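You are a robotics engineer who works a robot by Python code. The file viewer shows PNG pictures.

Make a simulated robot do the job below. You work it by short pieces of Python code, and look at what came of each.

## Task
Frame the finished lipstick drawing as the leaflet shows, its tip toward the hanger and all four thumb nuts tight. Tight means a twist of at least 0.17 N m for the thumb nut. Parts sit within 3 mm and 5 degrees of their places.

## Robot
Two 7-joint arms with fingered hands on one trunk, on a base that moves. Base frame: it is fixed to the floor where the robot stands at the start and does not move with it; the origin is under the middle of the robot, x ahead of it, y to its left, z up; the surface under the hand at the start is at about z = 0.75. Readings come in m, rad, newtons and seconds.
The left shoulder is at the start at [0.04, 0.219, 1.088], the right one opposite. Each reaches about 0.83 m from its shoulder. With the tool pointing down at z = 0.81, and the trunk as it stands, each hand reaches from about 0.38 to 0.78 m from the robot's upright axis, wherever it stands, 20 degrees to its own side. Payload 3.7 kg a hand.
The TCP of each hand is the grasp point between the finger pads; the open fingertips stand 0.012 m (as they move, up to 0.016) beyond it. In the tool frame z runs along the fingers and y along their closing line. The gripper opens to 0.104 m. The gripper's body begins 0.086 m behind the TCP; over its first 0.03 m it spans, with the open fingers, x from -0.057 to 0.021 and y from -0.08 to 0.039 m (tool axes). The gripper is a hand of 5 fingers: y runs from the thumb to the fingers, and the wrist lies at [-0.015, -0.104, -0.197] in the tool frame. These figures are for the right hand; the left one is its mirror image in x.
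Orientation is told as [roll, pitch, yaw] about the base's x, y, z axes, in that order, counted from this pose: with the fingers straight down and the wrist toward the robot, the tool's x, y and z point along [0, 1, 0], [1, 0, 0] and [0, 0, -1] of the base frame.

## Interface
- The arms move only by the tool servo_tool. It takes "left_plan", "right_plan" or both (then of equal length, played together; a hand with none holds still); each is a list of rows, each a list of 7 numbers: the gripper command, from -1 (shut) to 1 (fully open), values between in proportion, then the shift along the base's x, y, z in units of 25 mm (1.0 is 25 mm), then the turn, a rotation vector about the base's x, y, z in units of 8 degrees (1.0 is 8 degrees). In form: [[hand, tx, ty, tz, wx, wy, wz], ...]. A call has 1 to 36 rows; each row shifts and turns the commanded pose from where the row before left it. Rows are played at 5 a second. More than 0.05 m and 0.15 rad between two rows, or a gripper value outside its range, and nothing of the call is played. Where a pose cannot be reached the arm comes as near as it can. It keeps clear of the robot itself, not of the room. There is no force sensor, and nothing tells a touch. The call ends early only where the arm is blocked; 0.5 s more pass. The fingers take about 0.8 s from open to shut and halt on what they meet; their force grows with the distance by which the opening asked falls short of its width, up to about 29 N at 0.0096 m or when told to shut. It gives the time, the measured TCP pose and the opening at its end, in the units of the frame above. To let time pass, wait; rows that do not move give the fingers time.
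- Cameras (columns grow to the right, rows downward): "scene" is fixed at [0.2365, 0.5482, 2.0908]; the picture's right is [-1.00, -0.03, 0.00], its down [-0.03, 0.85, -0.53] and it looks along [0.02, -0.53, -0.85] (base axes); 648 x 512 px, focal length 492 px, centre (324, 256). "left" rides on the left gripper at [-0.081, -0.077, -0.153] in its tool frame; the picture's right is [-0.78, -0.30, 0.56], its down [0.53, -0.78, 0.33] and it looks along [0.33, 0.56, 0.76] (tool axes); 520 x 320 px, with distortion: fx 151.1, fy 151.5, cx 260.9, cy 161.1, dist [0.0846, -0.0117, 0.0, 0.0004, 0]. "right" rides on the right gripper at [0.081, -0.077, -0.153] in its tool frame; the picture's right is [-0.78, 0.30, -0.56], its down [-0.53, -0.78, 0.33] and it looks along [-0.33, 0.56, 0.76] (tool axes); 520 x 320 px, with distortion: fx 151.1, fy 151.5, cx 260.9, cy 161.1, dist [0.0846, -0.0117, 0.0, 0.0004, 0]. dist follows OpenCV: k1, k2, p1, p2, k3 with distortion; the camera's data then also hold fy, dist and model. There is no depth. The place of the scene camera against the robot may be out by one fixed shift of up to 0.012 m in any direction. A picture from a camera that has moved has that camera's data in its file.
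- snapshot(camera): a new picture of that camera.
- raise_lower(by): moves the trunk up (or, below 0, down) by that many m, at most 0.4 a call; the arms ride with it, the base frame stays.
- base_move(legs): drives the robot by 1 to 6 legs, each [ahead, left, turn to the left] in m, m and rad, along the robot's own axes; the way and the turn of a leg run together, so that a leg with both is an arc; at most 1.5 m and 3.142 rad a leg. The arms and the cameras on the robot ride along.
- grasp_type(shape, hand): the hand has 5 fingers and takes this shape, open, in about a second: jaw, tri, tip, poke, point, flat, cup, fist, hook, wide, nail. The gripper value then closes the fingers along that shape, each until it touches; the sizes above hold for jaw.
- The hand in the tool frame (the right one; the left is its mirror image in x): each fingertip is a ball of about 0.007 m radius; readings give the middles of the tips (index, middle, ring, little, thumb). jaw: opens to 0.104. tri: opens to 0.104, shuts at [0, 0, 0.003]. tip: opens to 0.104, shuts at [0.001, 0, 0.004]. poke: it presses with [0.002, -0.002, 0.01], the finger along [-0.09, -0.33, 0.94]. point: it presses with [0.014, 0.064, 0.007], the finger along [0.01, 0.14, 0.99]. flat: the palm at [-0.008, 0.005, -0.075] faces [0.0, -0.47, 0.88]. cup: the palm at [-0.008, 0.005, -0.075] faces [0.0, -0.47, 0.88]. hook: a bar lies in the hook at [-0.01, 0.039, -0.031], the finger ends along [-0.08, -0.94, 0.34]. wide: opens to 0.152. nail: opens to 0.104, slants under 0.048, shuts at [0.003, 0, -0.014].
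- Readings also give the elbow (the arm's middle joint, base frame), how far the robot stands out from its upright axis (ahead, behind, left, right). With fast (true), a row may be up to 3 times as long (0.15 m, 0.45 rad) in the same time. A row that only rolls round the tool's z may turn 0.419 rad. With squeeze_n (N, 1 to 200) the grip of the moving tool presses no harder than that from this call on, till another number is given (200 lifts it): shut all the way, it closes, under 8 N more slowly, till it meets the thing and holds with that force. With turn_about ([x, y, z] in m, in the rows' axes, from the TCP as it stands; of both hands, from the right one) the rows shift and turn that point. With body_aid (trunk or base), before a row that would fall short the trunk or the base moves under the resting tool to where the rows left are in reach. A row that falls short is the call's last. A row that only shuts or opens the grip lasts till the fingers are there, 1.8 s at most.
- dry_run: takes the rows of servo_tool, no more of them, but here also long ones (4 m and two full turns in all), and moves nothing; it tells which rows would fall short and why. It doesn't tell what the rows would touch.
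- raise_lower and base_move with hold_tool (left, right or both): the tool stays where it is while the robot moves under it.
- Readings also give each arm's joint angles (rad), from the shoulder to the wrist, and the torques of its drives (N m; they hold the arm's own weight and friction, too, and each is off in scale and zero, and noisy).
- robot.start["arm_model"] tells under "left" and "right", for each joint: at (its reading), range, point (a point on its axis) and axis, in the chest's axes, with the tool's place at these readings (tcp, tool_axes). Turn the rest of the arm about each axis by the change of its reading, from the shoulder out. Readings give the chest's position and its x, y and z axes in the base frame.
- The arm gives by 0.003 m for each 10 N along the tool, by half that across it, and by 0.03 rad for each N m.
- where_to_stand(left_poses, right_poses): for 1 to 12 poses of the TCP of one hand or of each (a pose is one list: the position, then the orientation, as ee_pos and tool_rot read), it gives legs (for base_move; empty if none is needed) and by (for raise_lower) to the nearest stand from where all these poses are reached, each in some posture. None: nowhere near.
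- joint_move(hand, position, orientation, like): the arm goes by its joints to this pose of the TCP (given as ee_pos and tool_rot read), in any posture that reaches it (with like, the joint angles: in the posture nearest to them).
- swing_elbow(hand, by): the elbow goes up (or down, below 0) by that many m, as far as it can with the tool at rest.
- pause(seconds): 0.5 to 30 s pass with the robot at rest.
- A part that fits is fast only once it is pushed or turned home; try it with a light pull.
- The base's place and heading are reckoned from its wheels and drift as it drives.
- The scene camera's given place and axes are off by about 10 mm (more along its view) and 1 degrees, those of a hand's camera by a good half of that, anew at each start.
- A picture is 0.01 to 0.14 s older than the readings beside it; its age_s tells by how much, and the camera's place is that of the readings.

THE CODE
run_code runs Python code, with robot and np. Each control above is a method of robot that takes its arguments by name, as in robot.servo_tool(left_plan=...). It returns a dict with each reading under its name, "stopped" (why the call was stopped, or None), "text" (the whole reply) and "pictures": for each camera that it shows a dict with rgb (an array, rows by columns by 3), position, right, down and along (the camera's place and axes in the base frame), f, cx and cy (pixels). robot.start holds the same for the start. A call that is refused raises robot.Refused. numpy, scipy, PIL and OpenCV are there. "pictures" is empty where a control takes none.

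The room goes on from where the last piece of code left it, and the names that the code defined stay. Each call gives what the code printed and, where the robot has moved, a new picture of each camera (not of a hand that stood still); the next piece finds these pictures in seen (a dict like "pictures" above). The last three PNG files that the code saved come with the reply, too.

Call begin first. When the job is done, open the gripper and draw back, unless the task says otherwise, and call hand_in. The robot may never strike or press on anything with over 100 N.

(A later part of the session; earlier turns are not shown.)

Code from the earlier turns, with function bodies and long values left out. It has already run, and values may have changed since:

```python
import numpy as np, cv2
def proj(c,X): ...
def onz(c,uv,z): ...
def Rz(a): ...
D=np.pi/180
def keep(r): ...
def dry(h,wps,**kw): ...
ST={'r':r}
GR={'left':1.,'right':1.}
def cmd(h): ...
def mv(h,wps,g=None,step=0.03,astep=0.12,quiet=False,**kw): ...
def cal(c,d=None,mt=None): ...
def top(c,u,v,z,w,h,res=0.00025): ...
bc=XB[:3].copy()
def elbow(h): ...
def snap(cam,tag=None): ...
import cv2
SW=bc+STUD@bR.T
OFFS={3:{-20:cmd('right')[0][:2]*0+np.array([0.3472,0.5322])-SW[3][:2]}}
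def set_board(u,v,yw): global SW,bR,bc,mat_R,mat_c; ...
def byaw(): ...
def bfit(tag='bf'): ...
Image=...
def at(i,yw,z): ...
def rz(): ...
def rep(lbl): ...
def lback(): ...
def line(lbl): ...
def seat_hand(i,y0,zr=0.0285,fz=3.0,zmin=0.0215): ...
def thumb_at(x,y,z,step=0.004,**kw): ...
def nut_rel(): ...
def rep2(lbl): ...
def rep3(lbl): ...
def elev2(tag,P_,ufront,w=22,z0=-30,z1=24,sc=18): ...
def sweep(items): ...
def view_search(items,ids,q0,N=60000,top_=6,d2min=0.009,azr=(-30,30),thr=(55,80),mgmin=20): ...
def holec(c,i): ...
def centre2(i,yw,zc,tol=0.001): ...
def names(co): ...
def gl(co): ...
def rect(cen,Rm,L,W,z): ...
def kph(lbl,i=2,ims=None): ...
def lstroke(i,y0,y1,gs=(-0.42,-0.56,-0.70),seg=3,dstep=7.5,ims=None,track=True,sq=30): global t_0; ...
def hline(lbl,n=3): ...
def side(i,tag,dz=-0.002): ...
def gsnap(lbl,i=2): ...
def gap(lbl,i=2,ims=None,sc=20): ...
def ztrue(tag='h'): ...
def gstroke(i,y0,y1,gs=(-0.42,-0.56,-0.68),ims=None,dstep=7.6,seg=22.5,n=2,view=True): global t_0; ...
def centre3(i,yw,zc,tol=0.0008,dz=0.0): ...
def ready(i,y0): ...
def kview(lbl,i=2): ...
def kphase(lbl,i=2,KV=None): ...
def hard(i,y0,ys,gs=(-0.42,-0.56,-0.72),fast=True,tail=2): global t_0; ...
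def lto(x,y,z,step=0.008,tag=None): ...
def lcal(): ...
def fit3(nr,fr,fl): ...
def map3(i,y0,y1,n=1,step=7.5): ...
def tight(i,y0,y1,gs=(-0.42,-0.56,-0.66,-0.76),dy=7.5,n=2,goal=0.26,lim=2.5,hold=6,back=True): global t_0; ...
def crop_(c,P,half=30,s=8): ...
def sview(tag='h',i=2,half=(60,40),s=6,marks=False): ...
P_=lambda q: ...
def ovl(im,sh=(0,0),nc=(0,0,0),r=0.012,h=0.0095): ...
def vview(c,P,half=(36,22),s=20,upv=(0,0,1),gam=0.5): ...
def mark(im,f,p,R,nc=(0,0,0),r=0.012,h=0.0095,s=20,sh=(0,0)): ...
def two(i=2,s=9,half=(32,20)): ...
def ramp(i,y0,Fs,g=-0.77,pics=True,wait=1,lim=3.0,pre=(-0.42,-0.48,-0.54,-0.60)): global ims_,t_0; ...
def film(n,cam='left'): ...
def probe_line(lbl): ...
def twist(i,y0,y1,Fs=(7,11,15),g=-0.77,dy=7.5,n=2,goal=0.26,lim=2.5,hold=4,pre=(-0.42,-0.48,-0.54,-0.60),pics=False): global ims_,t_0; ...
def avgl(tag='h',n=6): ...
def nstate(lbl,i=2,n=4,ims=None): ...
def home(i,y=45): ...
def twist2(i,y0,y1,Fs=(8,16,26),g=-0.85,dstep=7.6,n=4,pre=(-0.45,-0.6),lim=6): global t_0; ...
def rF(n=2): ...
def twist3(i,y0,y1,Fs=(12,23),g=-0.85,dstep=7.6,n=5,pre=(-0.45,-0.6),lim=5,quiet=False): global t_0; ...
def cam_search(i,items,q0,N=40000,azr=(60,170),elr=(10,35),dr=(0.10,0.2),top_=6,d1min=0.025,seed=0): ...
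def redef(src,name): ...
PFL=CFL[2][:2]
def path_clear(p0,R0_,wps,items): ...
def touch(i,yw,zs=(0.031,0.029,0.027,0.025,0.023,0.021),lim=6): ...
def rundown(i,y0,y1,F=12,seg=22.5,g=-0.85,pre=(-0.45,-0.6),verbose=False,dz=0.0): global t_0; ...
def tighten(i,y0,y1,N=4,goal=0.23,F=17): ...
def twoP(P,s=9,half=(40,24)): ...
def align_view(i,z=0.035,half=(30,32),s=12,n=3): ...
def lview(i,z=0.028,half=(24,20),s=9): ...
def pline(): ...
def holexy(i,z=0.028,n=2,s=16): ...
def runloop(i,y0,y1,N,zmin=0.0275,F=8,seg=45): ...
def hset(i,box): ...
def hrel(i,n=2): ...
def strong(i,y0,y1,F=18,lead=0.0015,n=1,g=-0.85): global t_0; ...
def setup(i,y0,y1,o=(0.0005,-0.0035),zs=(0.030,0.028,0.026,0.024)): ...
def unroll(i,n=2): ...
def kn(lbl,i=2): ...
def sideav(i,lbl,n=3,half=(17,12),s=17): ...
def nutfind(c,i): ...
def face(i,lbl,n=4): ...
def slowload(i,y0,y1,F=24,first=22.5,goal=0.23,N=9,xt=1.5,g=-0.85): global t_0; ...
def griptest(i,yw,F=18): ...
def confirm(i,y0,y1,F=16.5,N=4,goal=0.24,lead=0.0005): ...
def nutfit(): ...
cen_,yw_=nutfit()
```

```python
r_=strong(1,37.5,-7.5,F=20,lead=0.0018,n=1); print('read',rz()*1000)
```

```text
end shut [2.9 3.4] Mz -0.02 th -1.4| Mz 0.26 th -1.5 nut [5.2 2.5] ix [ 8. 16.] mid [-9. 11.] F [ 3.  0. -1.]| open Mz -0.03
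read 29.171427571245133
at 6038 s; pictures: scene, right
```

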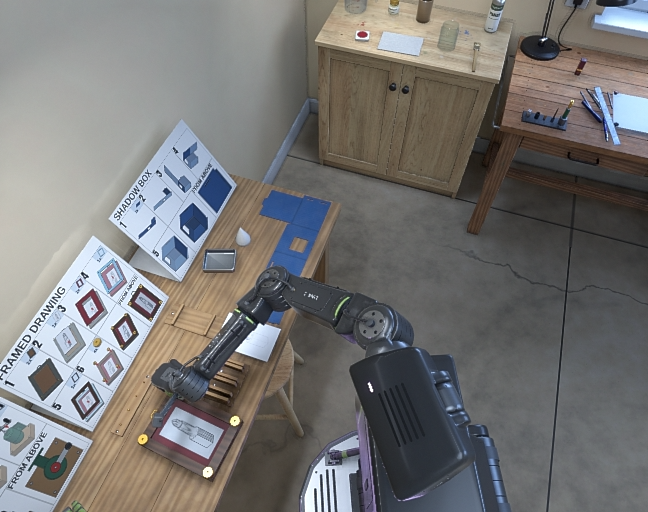

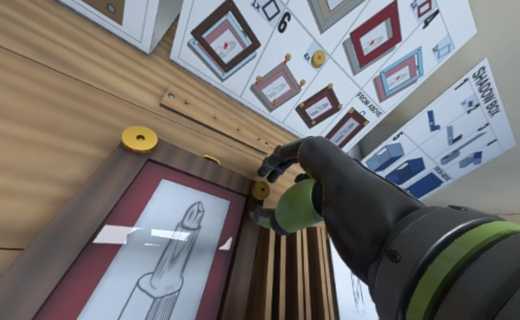

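```python
mv('right',[at(1,-7.5,0.085)],step=0.012,quiet=True)
bfit()
d_=dry('right',[at(3,20,0.085),at(3,45,0.075),at(3,45,0.06)]); c_=path_clear(PFL[0],PFL[1],[PFL],[(3,0,52)]); print(d_[:22],c_,SW[3])
assert 'every row' in d_ and c_[0]>0.02
o_=np.array([0.0005,-0.005]); OFFS[3]={float(y_):o_.copy() for y_ in np.arange(45,-0.1,-7.5)}
mv('right',[at(3,20,0.085)],step=0.015,astep=0.1,quiet=True)
setup(3,45,0,o=o_,zs=(0.030,0.028,0.026,0.0245))
print('read',rz()*1000)
```

```text
board [445.9 453.6] yaw -0.92 n [39] med 0.1
   studs moved [[1.9, 0.6], [2.4, 0.6], [2.4, -0.1], [1.9, -0.0]]
every row is in reach
 [0.053 0.025] [0.3513 0.5227 0.7661]
baseline sd [0.39  0.47  0.248 0.232 0.04  0.063 0.046]
   cmd 30.0 read 27.8 F [0.4 0.6 0.7] tipz [3.9 3.5 3. ]
   cmd 28.0 read 25.4 F [ 0.2 -0.3  0.5] tipz [3.9 3.5 3. ]
   cmd 26.0 read 26.8 F [ 0.  -0.6  3.8] tipz [4.  3.9 3. ]
ZC 0.030098084183757118
e [[0.3, 0.7, 1.6, 0.6, 0.9, -0.6, -0.7], [1.0, -0.2, -0.2, 0.1, 0.2, -0.0, 0.8]] read [27.8, 28.3, 28.2, 28.4, 27.2, 28.1, 27.5]
e [[-0.5, -2.0, -1.1, -2.1, -1.6, 0.1, 0.6], [0.9, 0.7, 1.6, 1.2, 0.9, -0.1, 0.1]] read [27.2, 27.9, 28.4, 29.9, 28.3, 28.0, 29.1]
{45.0: [-3.3, -5.3], 37.5: [-2.9, -5.4], 30.0: [-3.2, -5.6], 22.5: [-3.0, -5.4], 15.0: [-3.5, -5.7], 7.5: [-3.4, -5.7], 0.0: [-3.5, -5.8]}
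read 29.071427571245145
at 6088 s; pictures: scene, right
```

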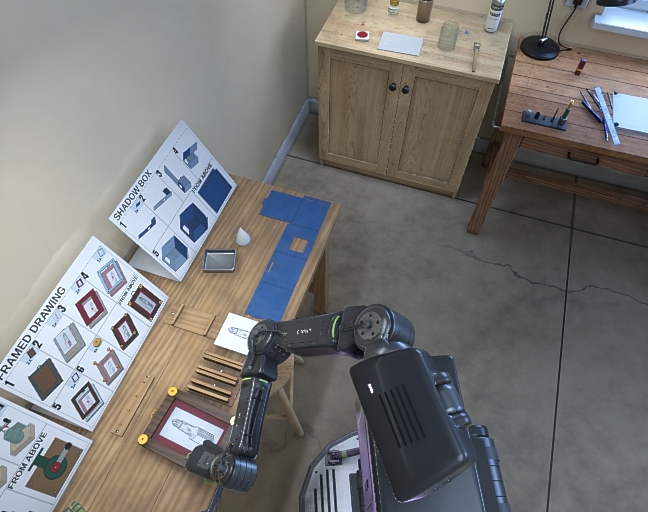

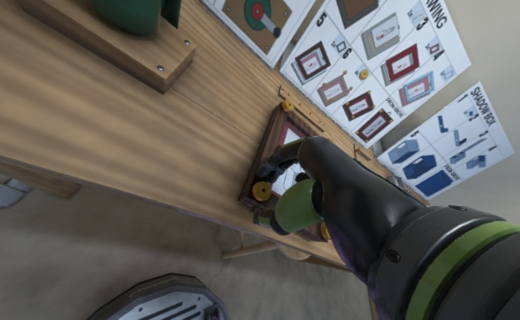

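```python
r_=strong(3,45,3.75,F=17.5,lead=0.0005,n=1); print('read',rz()*1000)
```

```text
end shut [2.4 1.4] Mz 0.03 th 0.0| Mz 0.37 th -5.6 nut [0.1 1.1] ix [10. 12.] mid [-8. 16.] F [-2. -1. -1.]| open Mz 0.02
read 28.271427571245123
at 6099 s; pictures: scene, right
```

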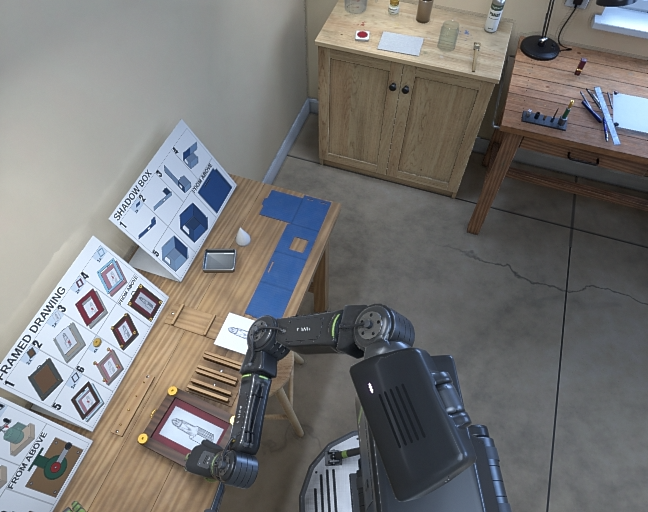

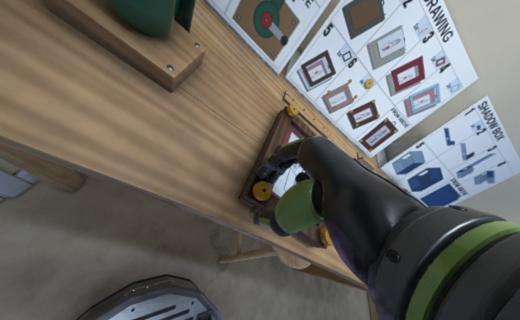

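```python
mv('right',[at(3,3.75,0.09)],step=0.012,quiet=True)
R_=at(3,0,0.09)[1]
wp_=[(np.array([0.47,0.36,0.875]),R_)]
d_=dry('right',wp_); print(d_[:22]); assert 'every row' in d_
mv('right',wp_,step=0.015,quiet=True)
bfit(); print(bc,np.hypot(bc[0]-0.4426,bc[1]-0.4673),byaw()/D)
c_=cal('bf'); cs_=cal('bfs')
t1=top(c_,bc[0],bc[1],bc[2]+0.005,0.27,0.27,0.0004); t2=top(cs_,bc[0],bc[1],bc[2]+0.005,0.27,0.27,0.0004)
print(type(t1))
t1=np.asarray(t1[0] if isinstance(t1,tuple) else t1); t2=np.asarray(t2[0] if isinstance(t2,tuple) else t2)
Image.fromarray(np.hstack([t1,t2]).astype(np.uint8)).save('/tmp/a.png')
```

```text
every row is in reach

   board [446.5 452.3] yaw -1.16 n [35] med 0.18
   studs moved [[0.9, -1.8], [0.3, -1.8], [0.3, -0.9], [0.9, -1.0]]
[0.4465 0.4523 0.7661] 0.015511587591705369 -1.1606582513885837
<class 'numpy.ndarray'>
at 6104 s; pictures: scene, right, a.png
```

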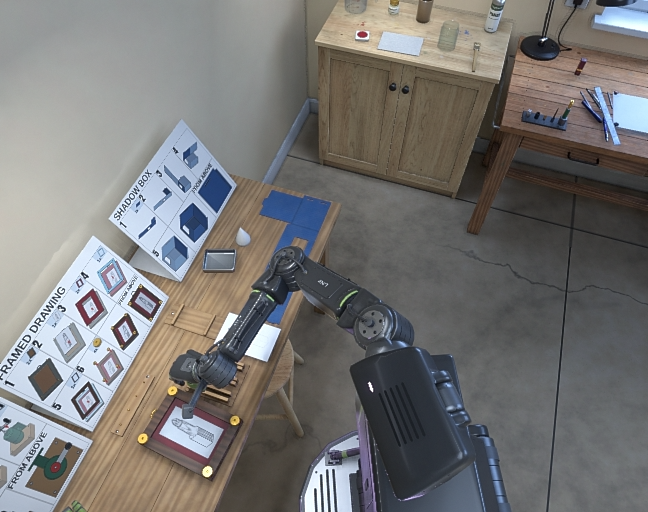

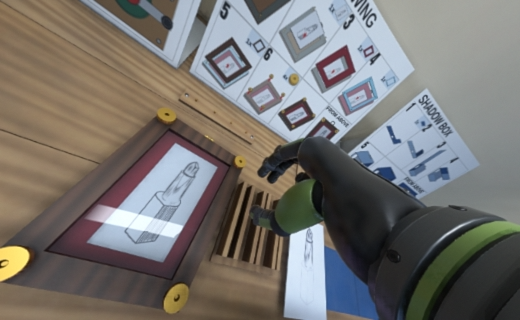

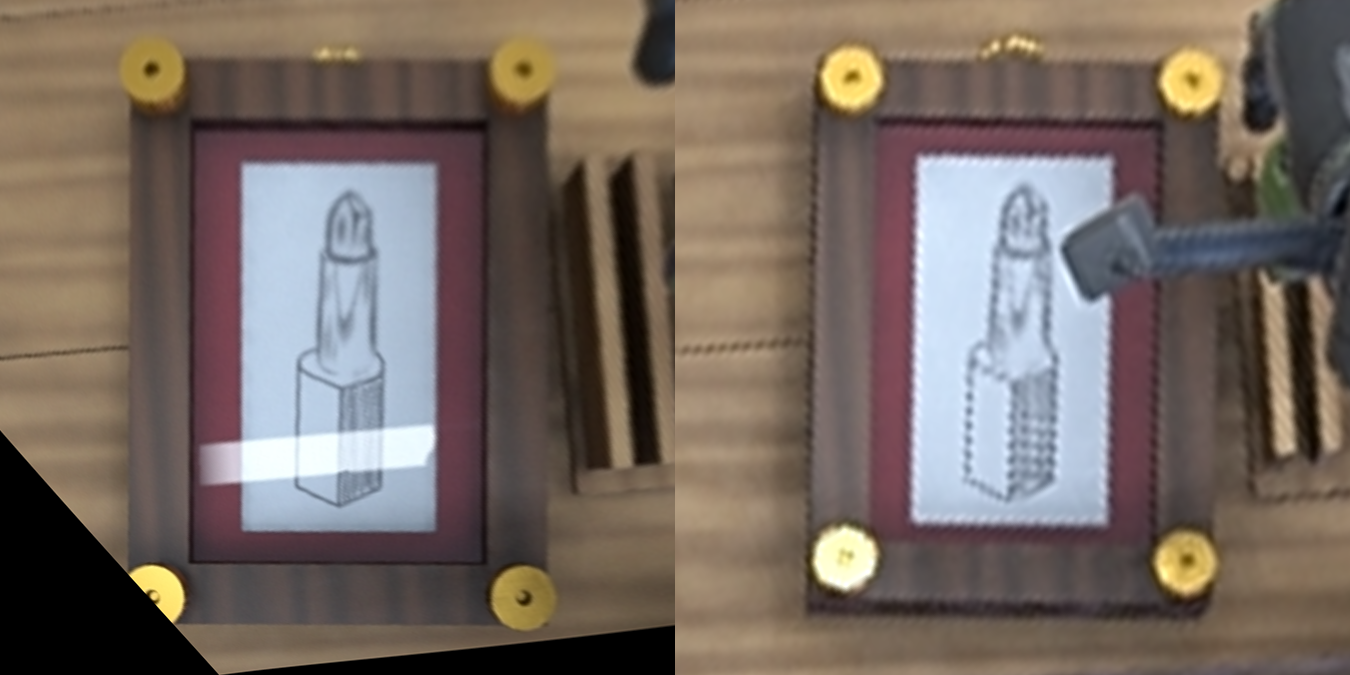

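```python
wr_=[(np.array([0.45,0.33,0.93]),R_),(np.array([0.38,0.22,0.96]),R_)]
d_=dry('right',wr_); print(d_[:120])
pl_,Rl_=cmd('left'); wl_=[(pl_+[0,0,0.06],Rl_),(pl_+[-0.05,0,0.10],Rl_)]
d2_=dry('left',wl_); print(d2_[:120])
assert 'every row' in d_ and 'every row' in d2_
mv('right',wr_,step=0.015)
mv('left',wl_[:1],step=0.012); print(elbow('left'))
if elbow('left')[1]<0.82: mv('left',wl_[1:],step=0.012); print(elbow('left'))
```

```text
right hand would fall short: row 8 (row 8: joint 4 at its end (1 is at the shoulder); short by 0.01 m and 0.0 rad; the l
every row is in reach
left fingertips at the last pose, as now bent (base frame): [[0.705, 0.471, 1.038], [0.677, 0.511,
Traceback (most recent call last):
  File "code579", line 5, in <module>
    assert 'every row' in d_ and 'every row' in d2_
           ^^^^^^^^^^^^^^^^^^^^^^^^^^^^^^^^^^^^^^^^
AssertionError
at 6104 s; pictures: scene
```

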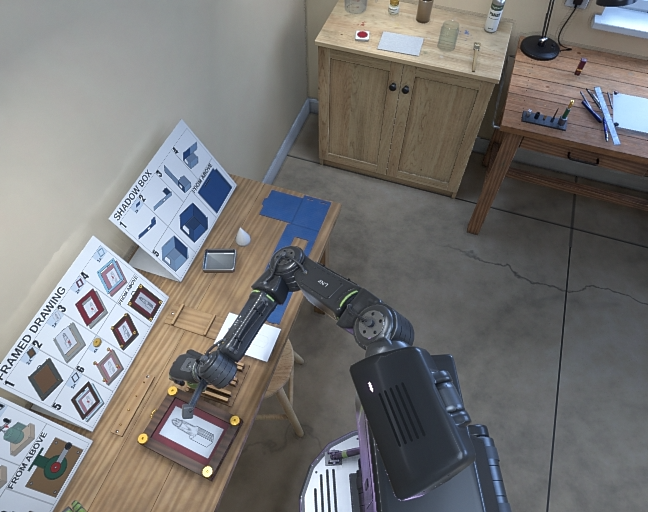

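```python
wr_=[(np.array([0.45,0.33,0.93]),R_),(np.array([0.42,0.20,0.95]),R_)]
d_=dry('right',wr_); print(d_[:120])
assert 'every row' in d_
mv('right',wr_,step=0.015)
mv('left',wl_[:1],step=0.012); print(elbow('left'))
if elbow('left')[1]<0.82: mv('left',wl_[1:],step=0.012); print(elbow('left'))
```

```text
every row is in reach
right fingertips at the last pose, as now bent (base frame): [[0.491, 0.034, 0.944], [0.484, 0.018
right p [0.4209 0.2014 0.9476] rpy [-0.1 -1.  -1.1] err [ 0.9  1.4 -2.4 -0.1 -0.  -1.1] open 0.0369 q [ 0.9   1.54 -1.07  2.4   0.76 -1.36  1.47] t 6107.3
left p [0.5309 0.698  0.9992] rpy [ 16.8 -65.8 -37.2] err [-0.4 -1.9 -3.8  0.2  0.   0.4] open 0.0002 q [ 0.99  0.38 -1.06  0.95  0.12  0.55  0.78] t 6109.5
[0.04   0.7781 1.0284]
left p [0.4816 0.7    1.039 ] rpy [ 16.6 -65.7 -37.3] err [ 0.3  0.1 -4.   0.2  0.2  0.1] open 0.0002 q [ 0.94  0.59 -1.03  1.32  0.14  0.37  0.81] t 6111.1
[-0.0121  0.8166  1.0354]
at 6111 s; pictures: scene, right, left
```

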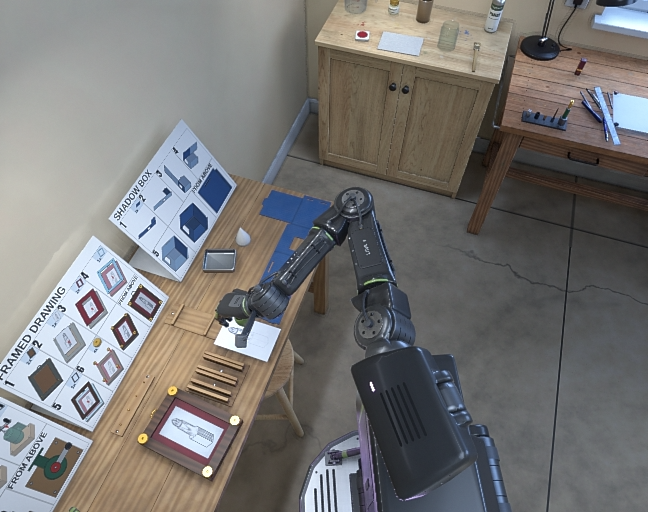

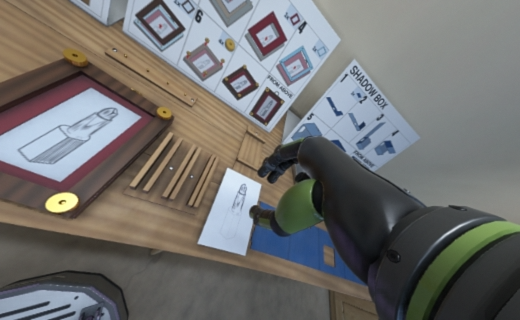

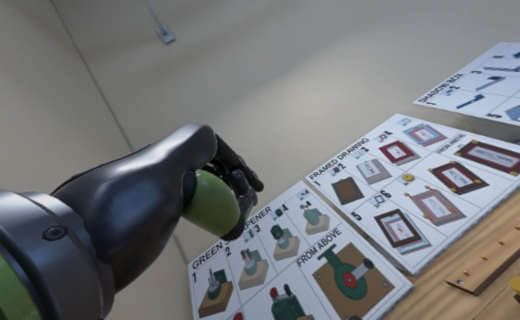

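```python
keep(robot.grasp_type(shape='jaw',hand='left')); keep(robot.grasp_type(shape='jaw',hand='right')); keep(robot.pause(seconds=2))
print({k:v for k,v in ST['r'].items() if 'open' in k or 'grip' in k}, ST['r']['stopped'])
GR['left']=1.0; GR['right']=1.0
bfit(); print(bc,np.hypot(bc[0]-0.4426,bc[1]-0.4673),byaw()/D)
cs_=cal('bfs'); now_=np.asarray(cs_['rgb']).astype(np.uint8)
Image.fromarray(now_).crop((0,230,330,512)).resize((1320,1128),Image.BICUBIC).save('/tmp/a.png')
st_=np.asarray(robot.start['pictures']['scene']['rgb']).astype(np.uint8)
Image.fromarray(np.hstack([st_,now_])).save('/tmp/b.png')
```

```text
{'left_opening': 0.1015, 'right_opening': 0.1018} None
   board [446.3 452.4] yaw -1.11 n [46] med 0.22
   studs moved [[-0.3, 0.2], [-0.2, 0.2], [-0.2, 0.0], [-0.3, 0.0]]
[0.4463 0.4524 0.7661] 0.015343946453512112 -1.1120039407664886
at 6115 s; pictures: scene, right, left, a.png, b.png
```

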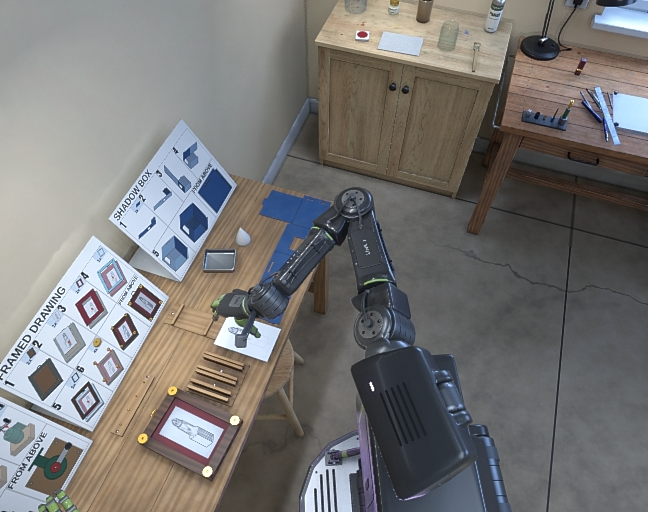

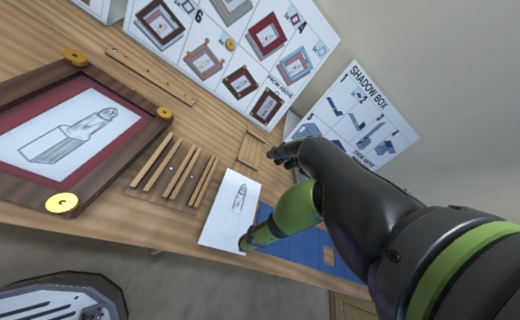

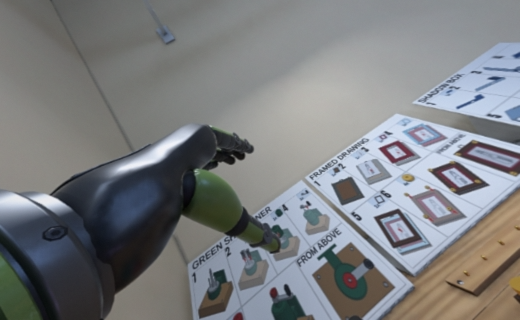

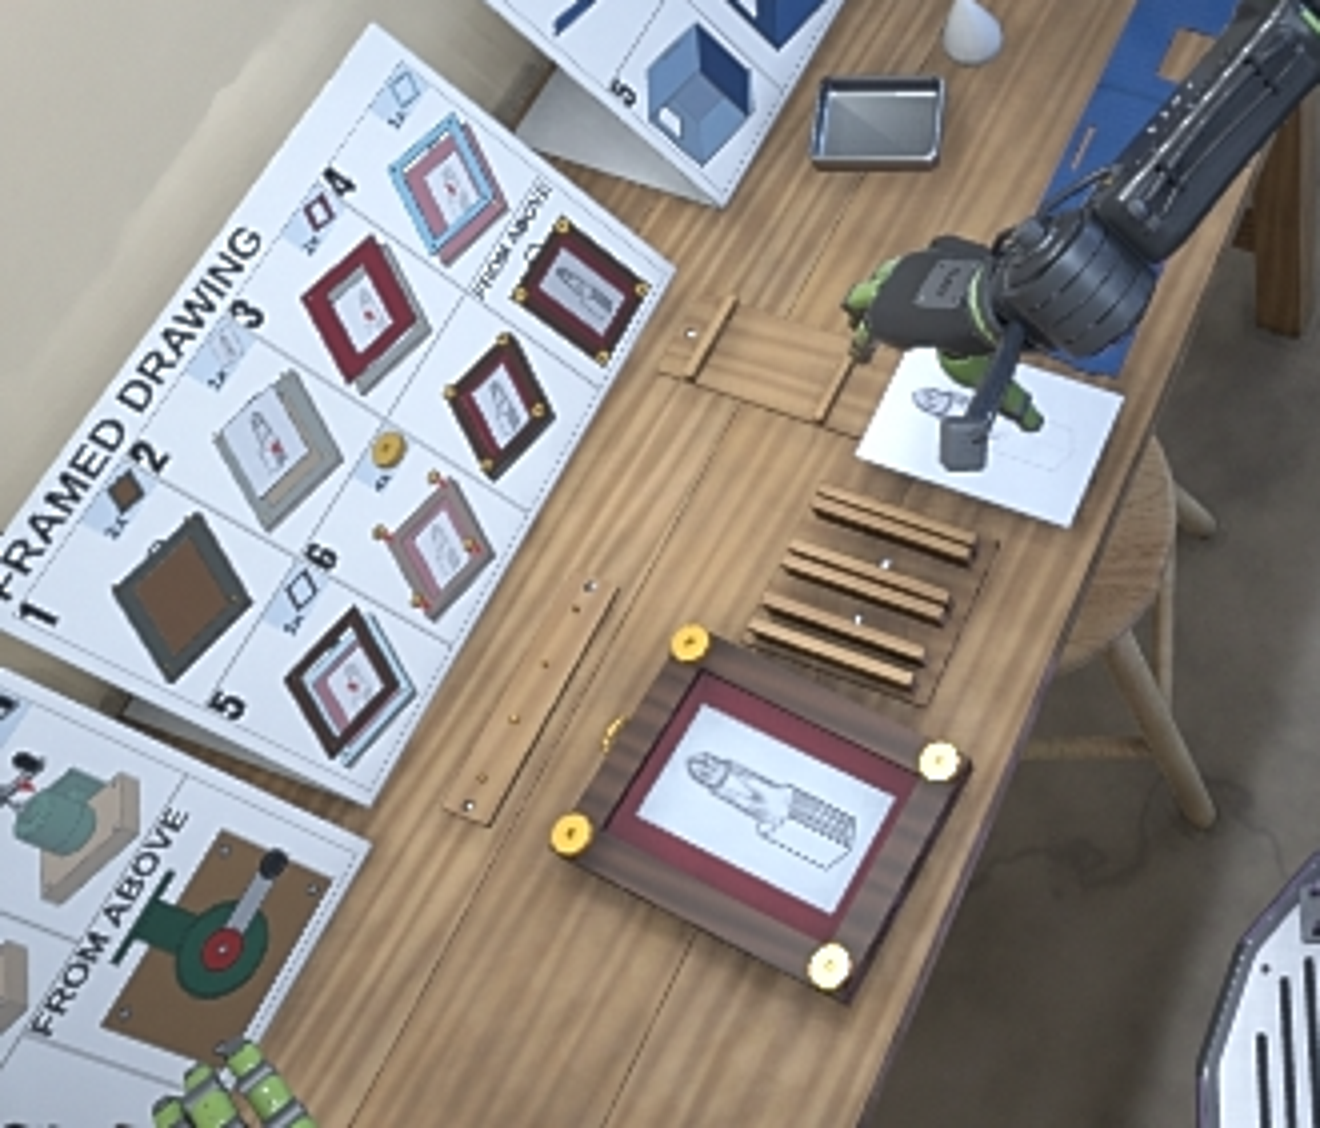

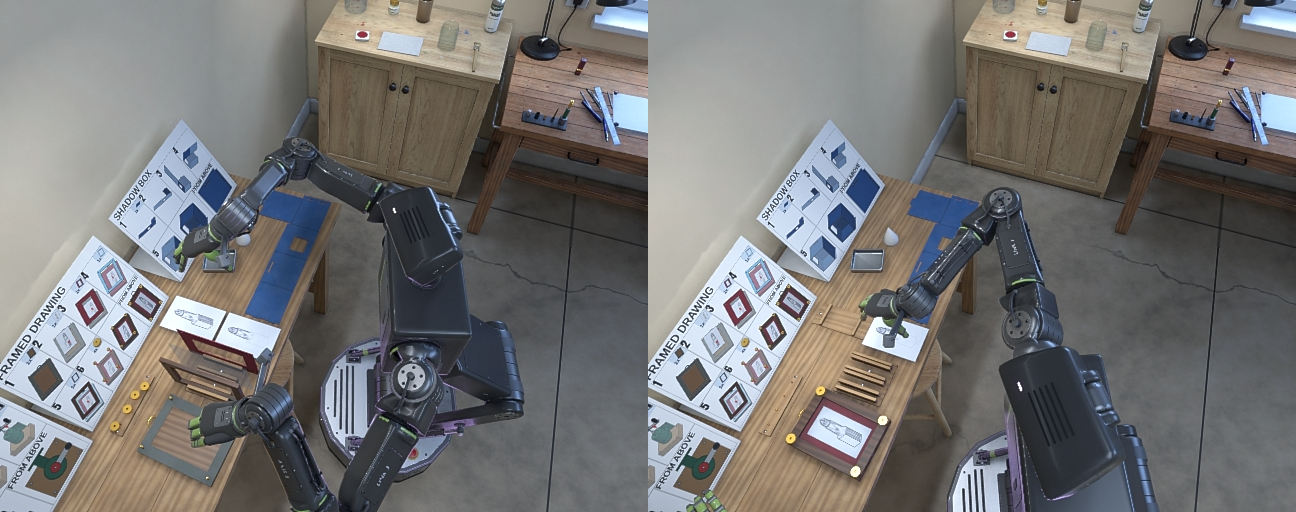

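Request:
hand_in()

```text
Handed in.
```

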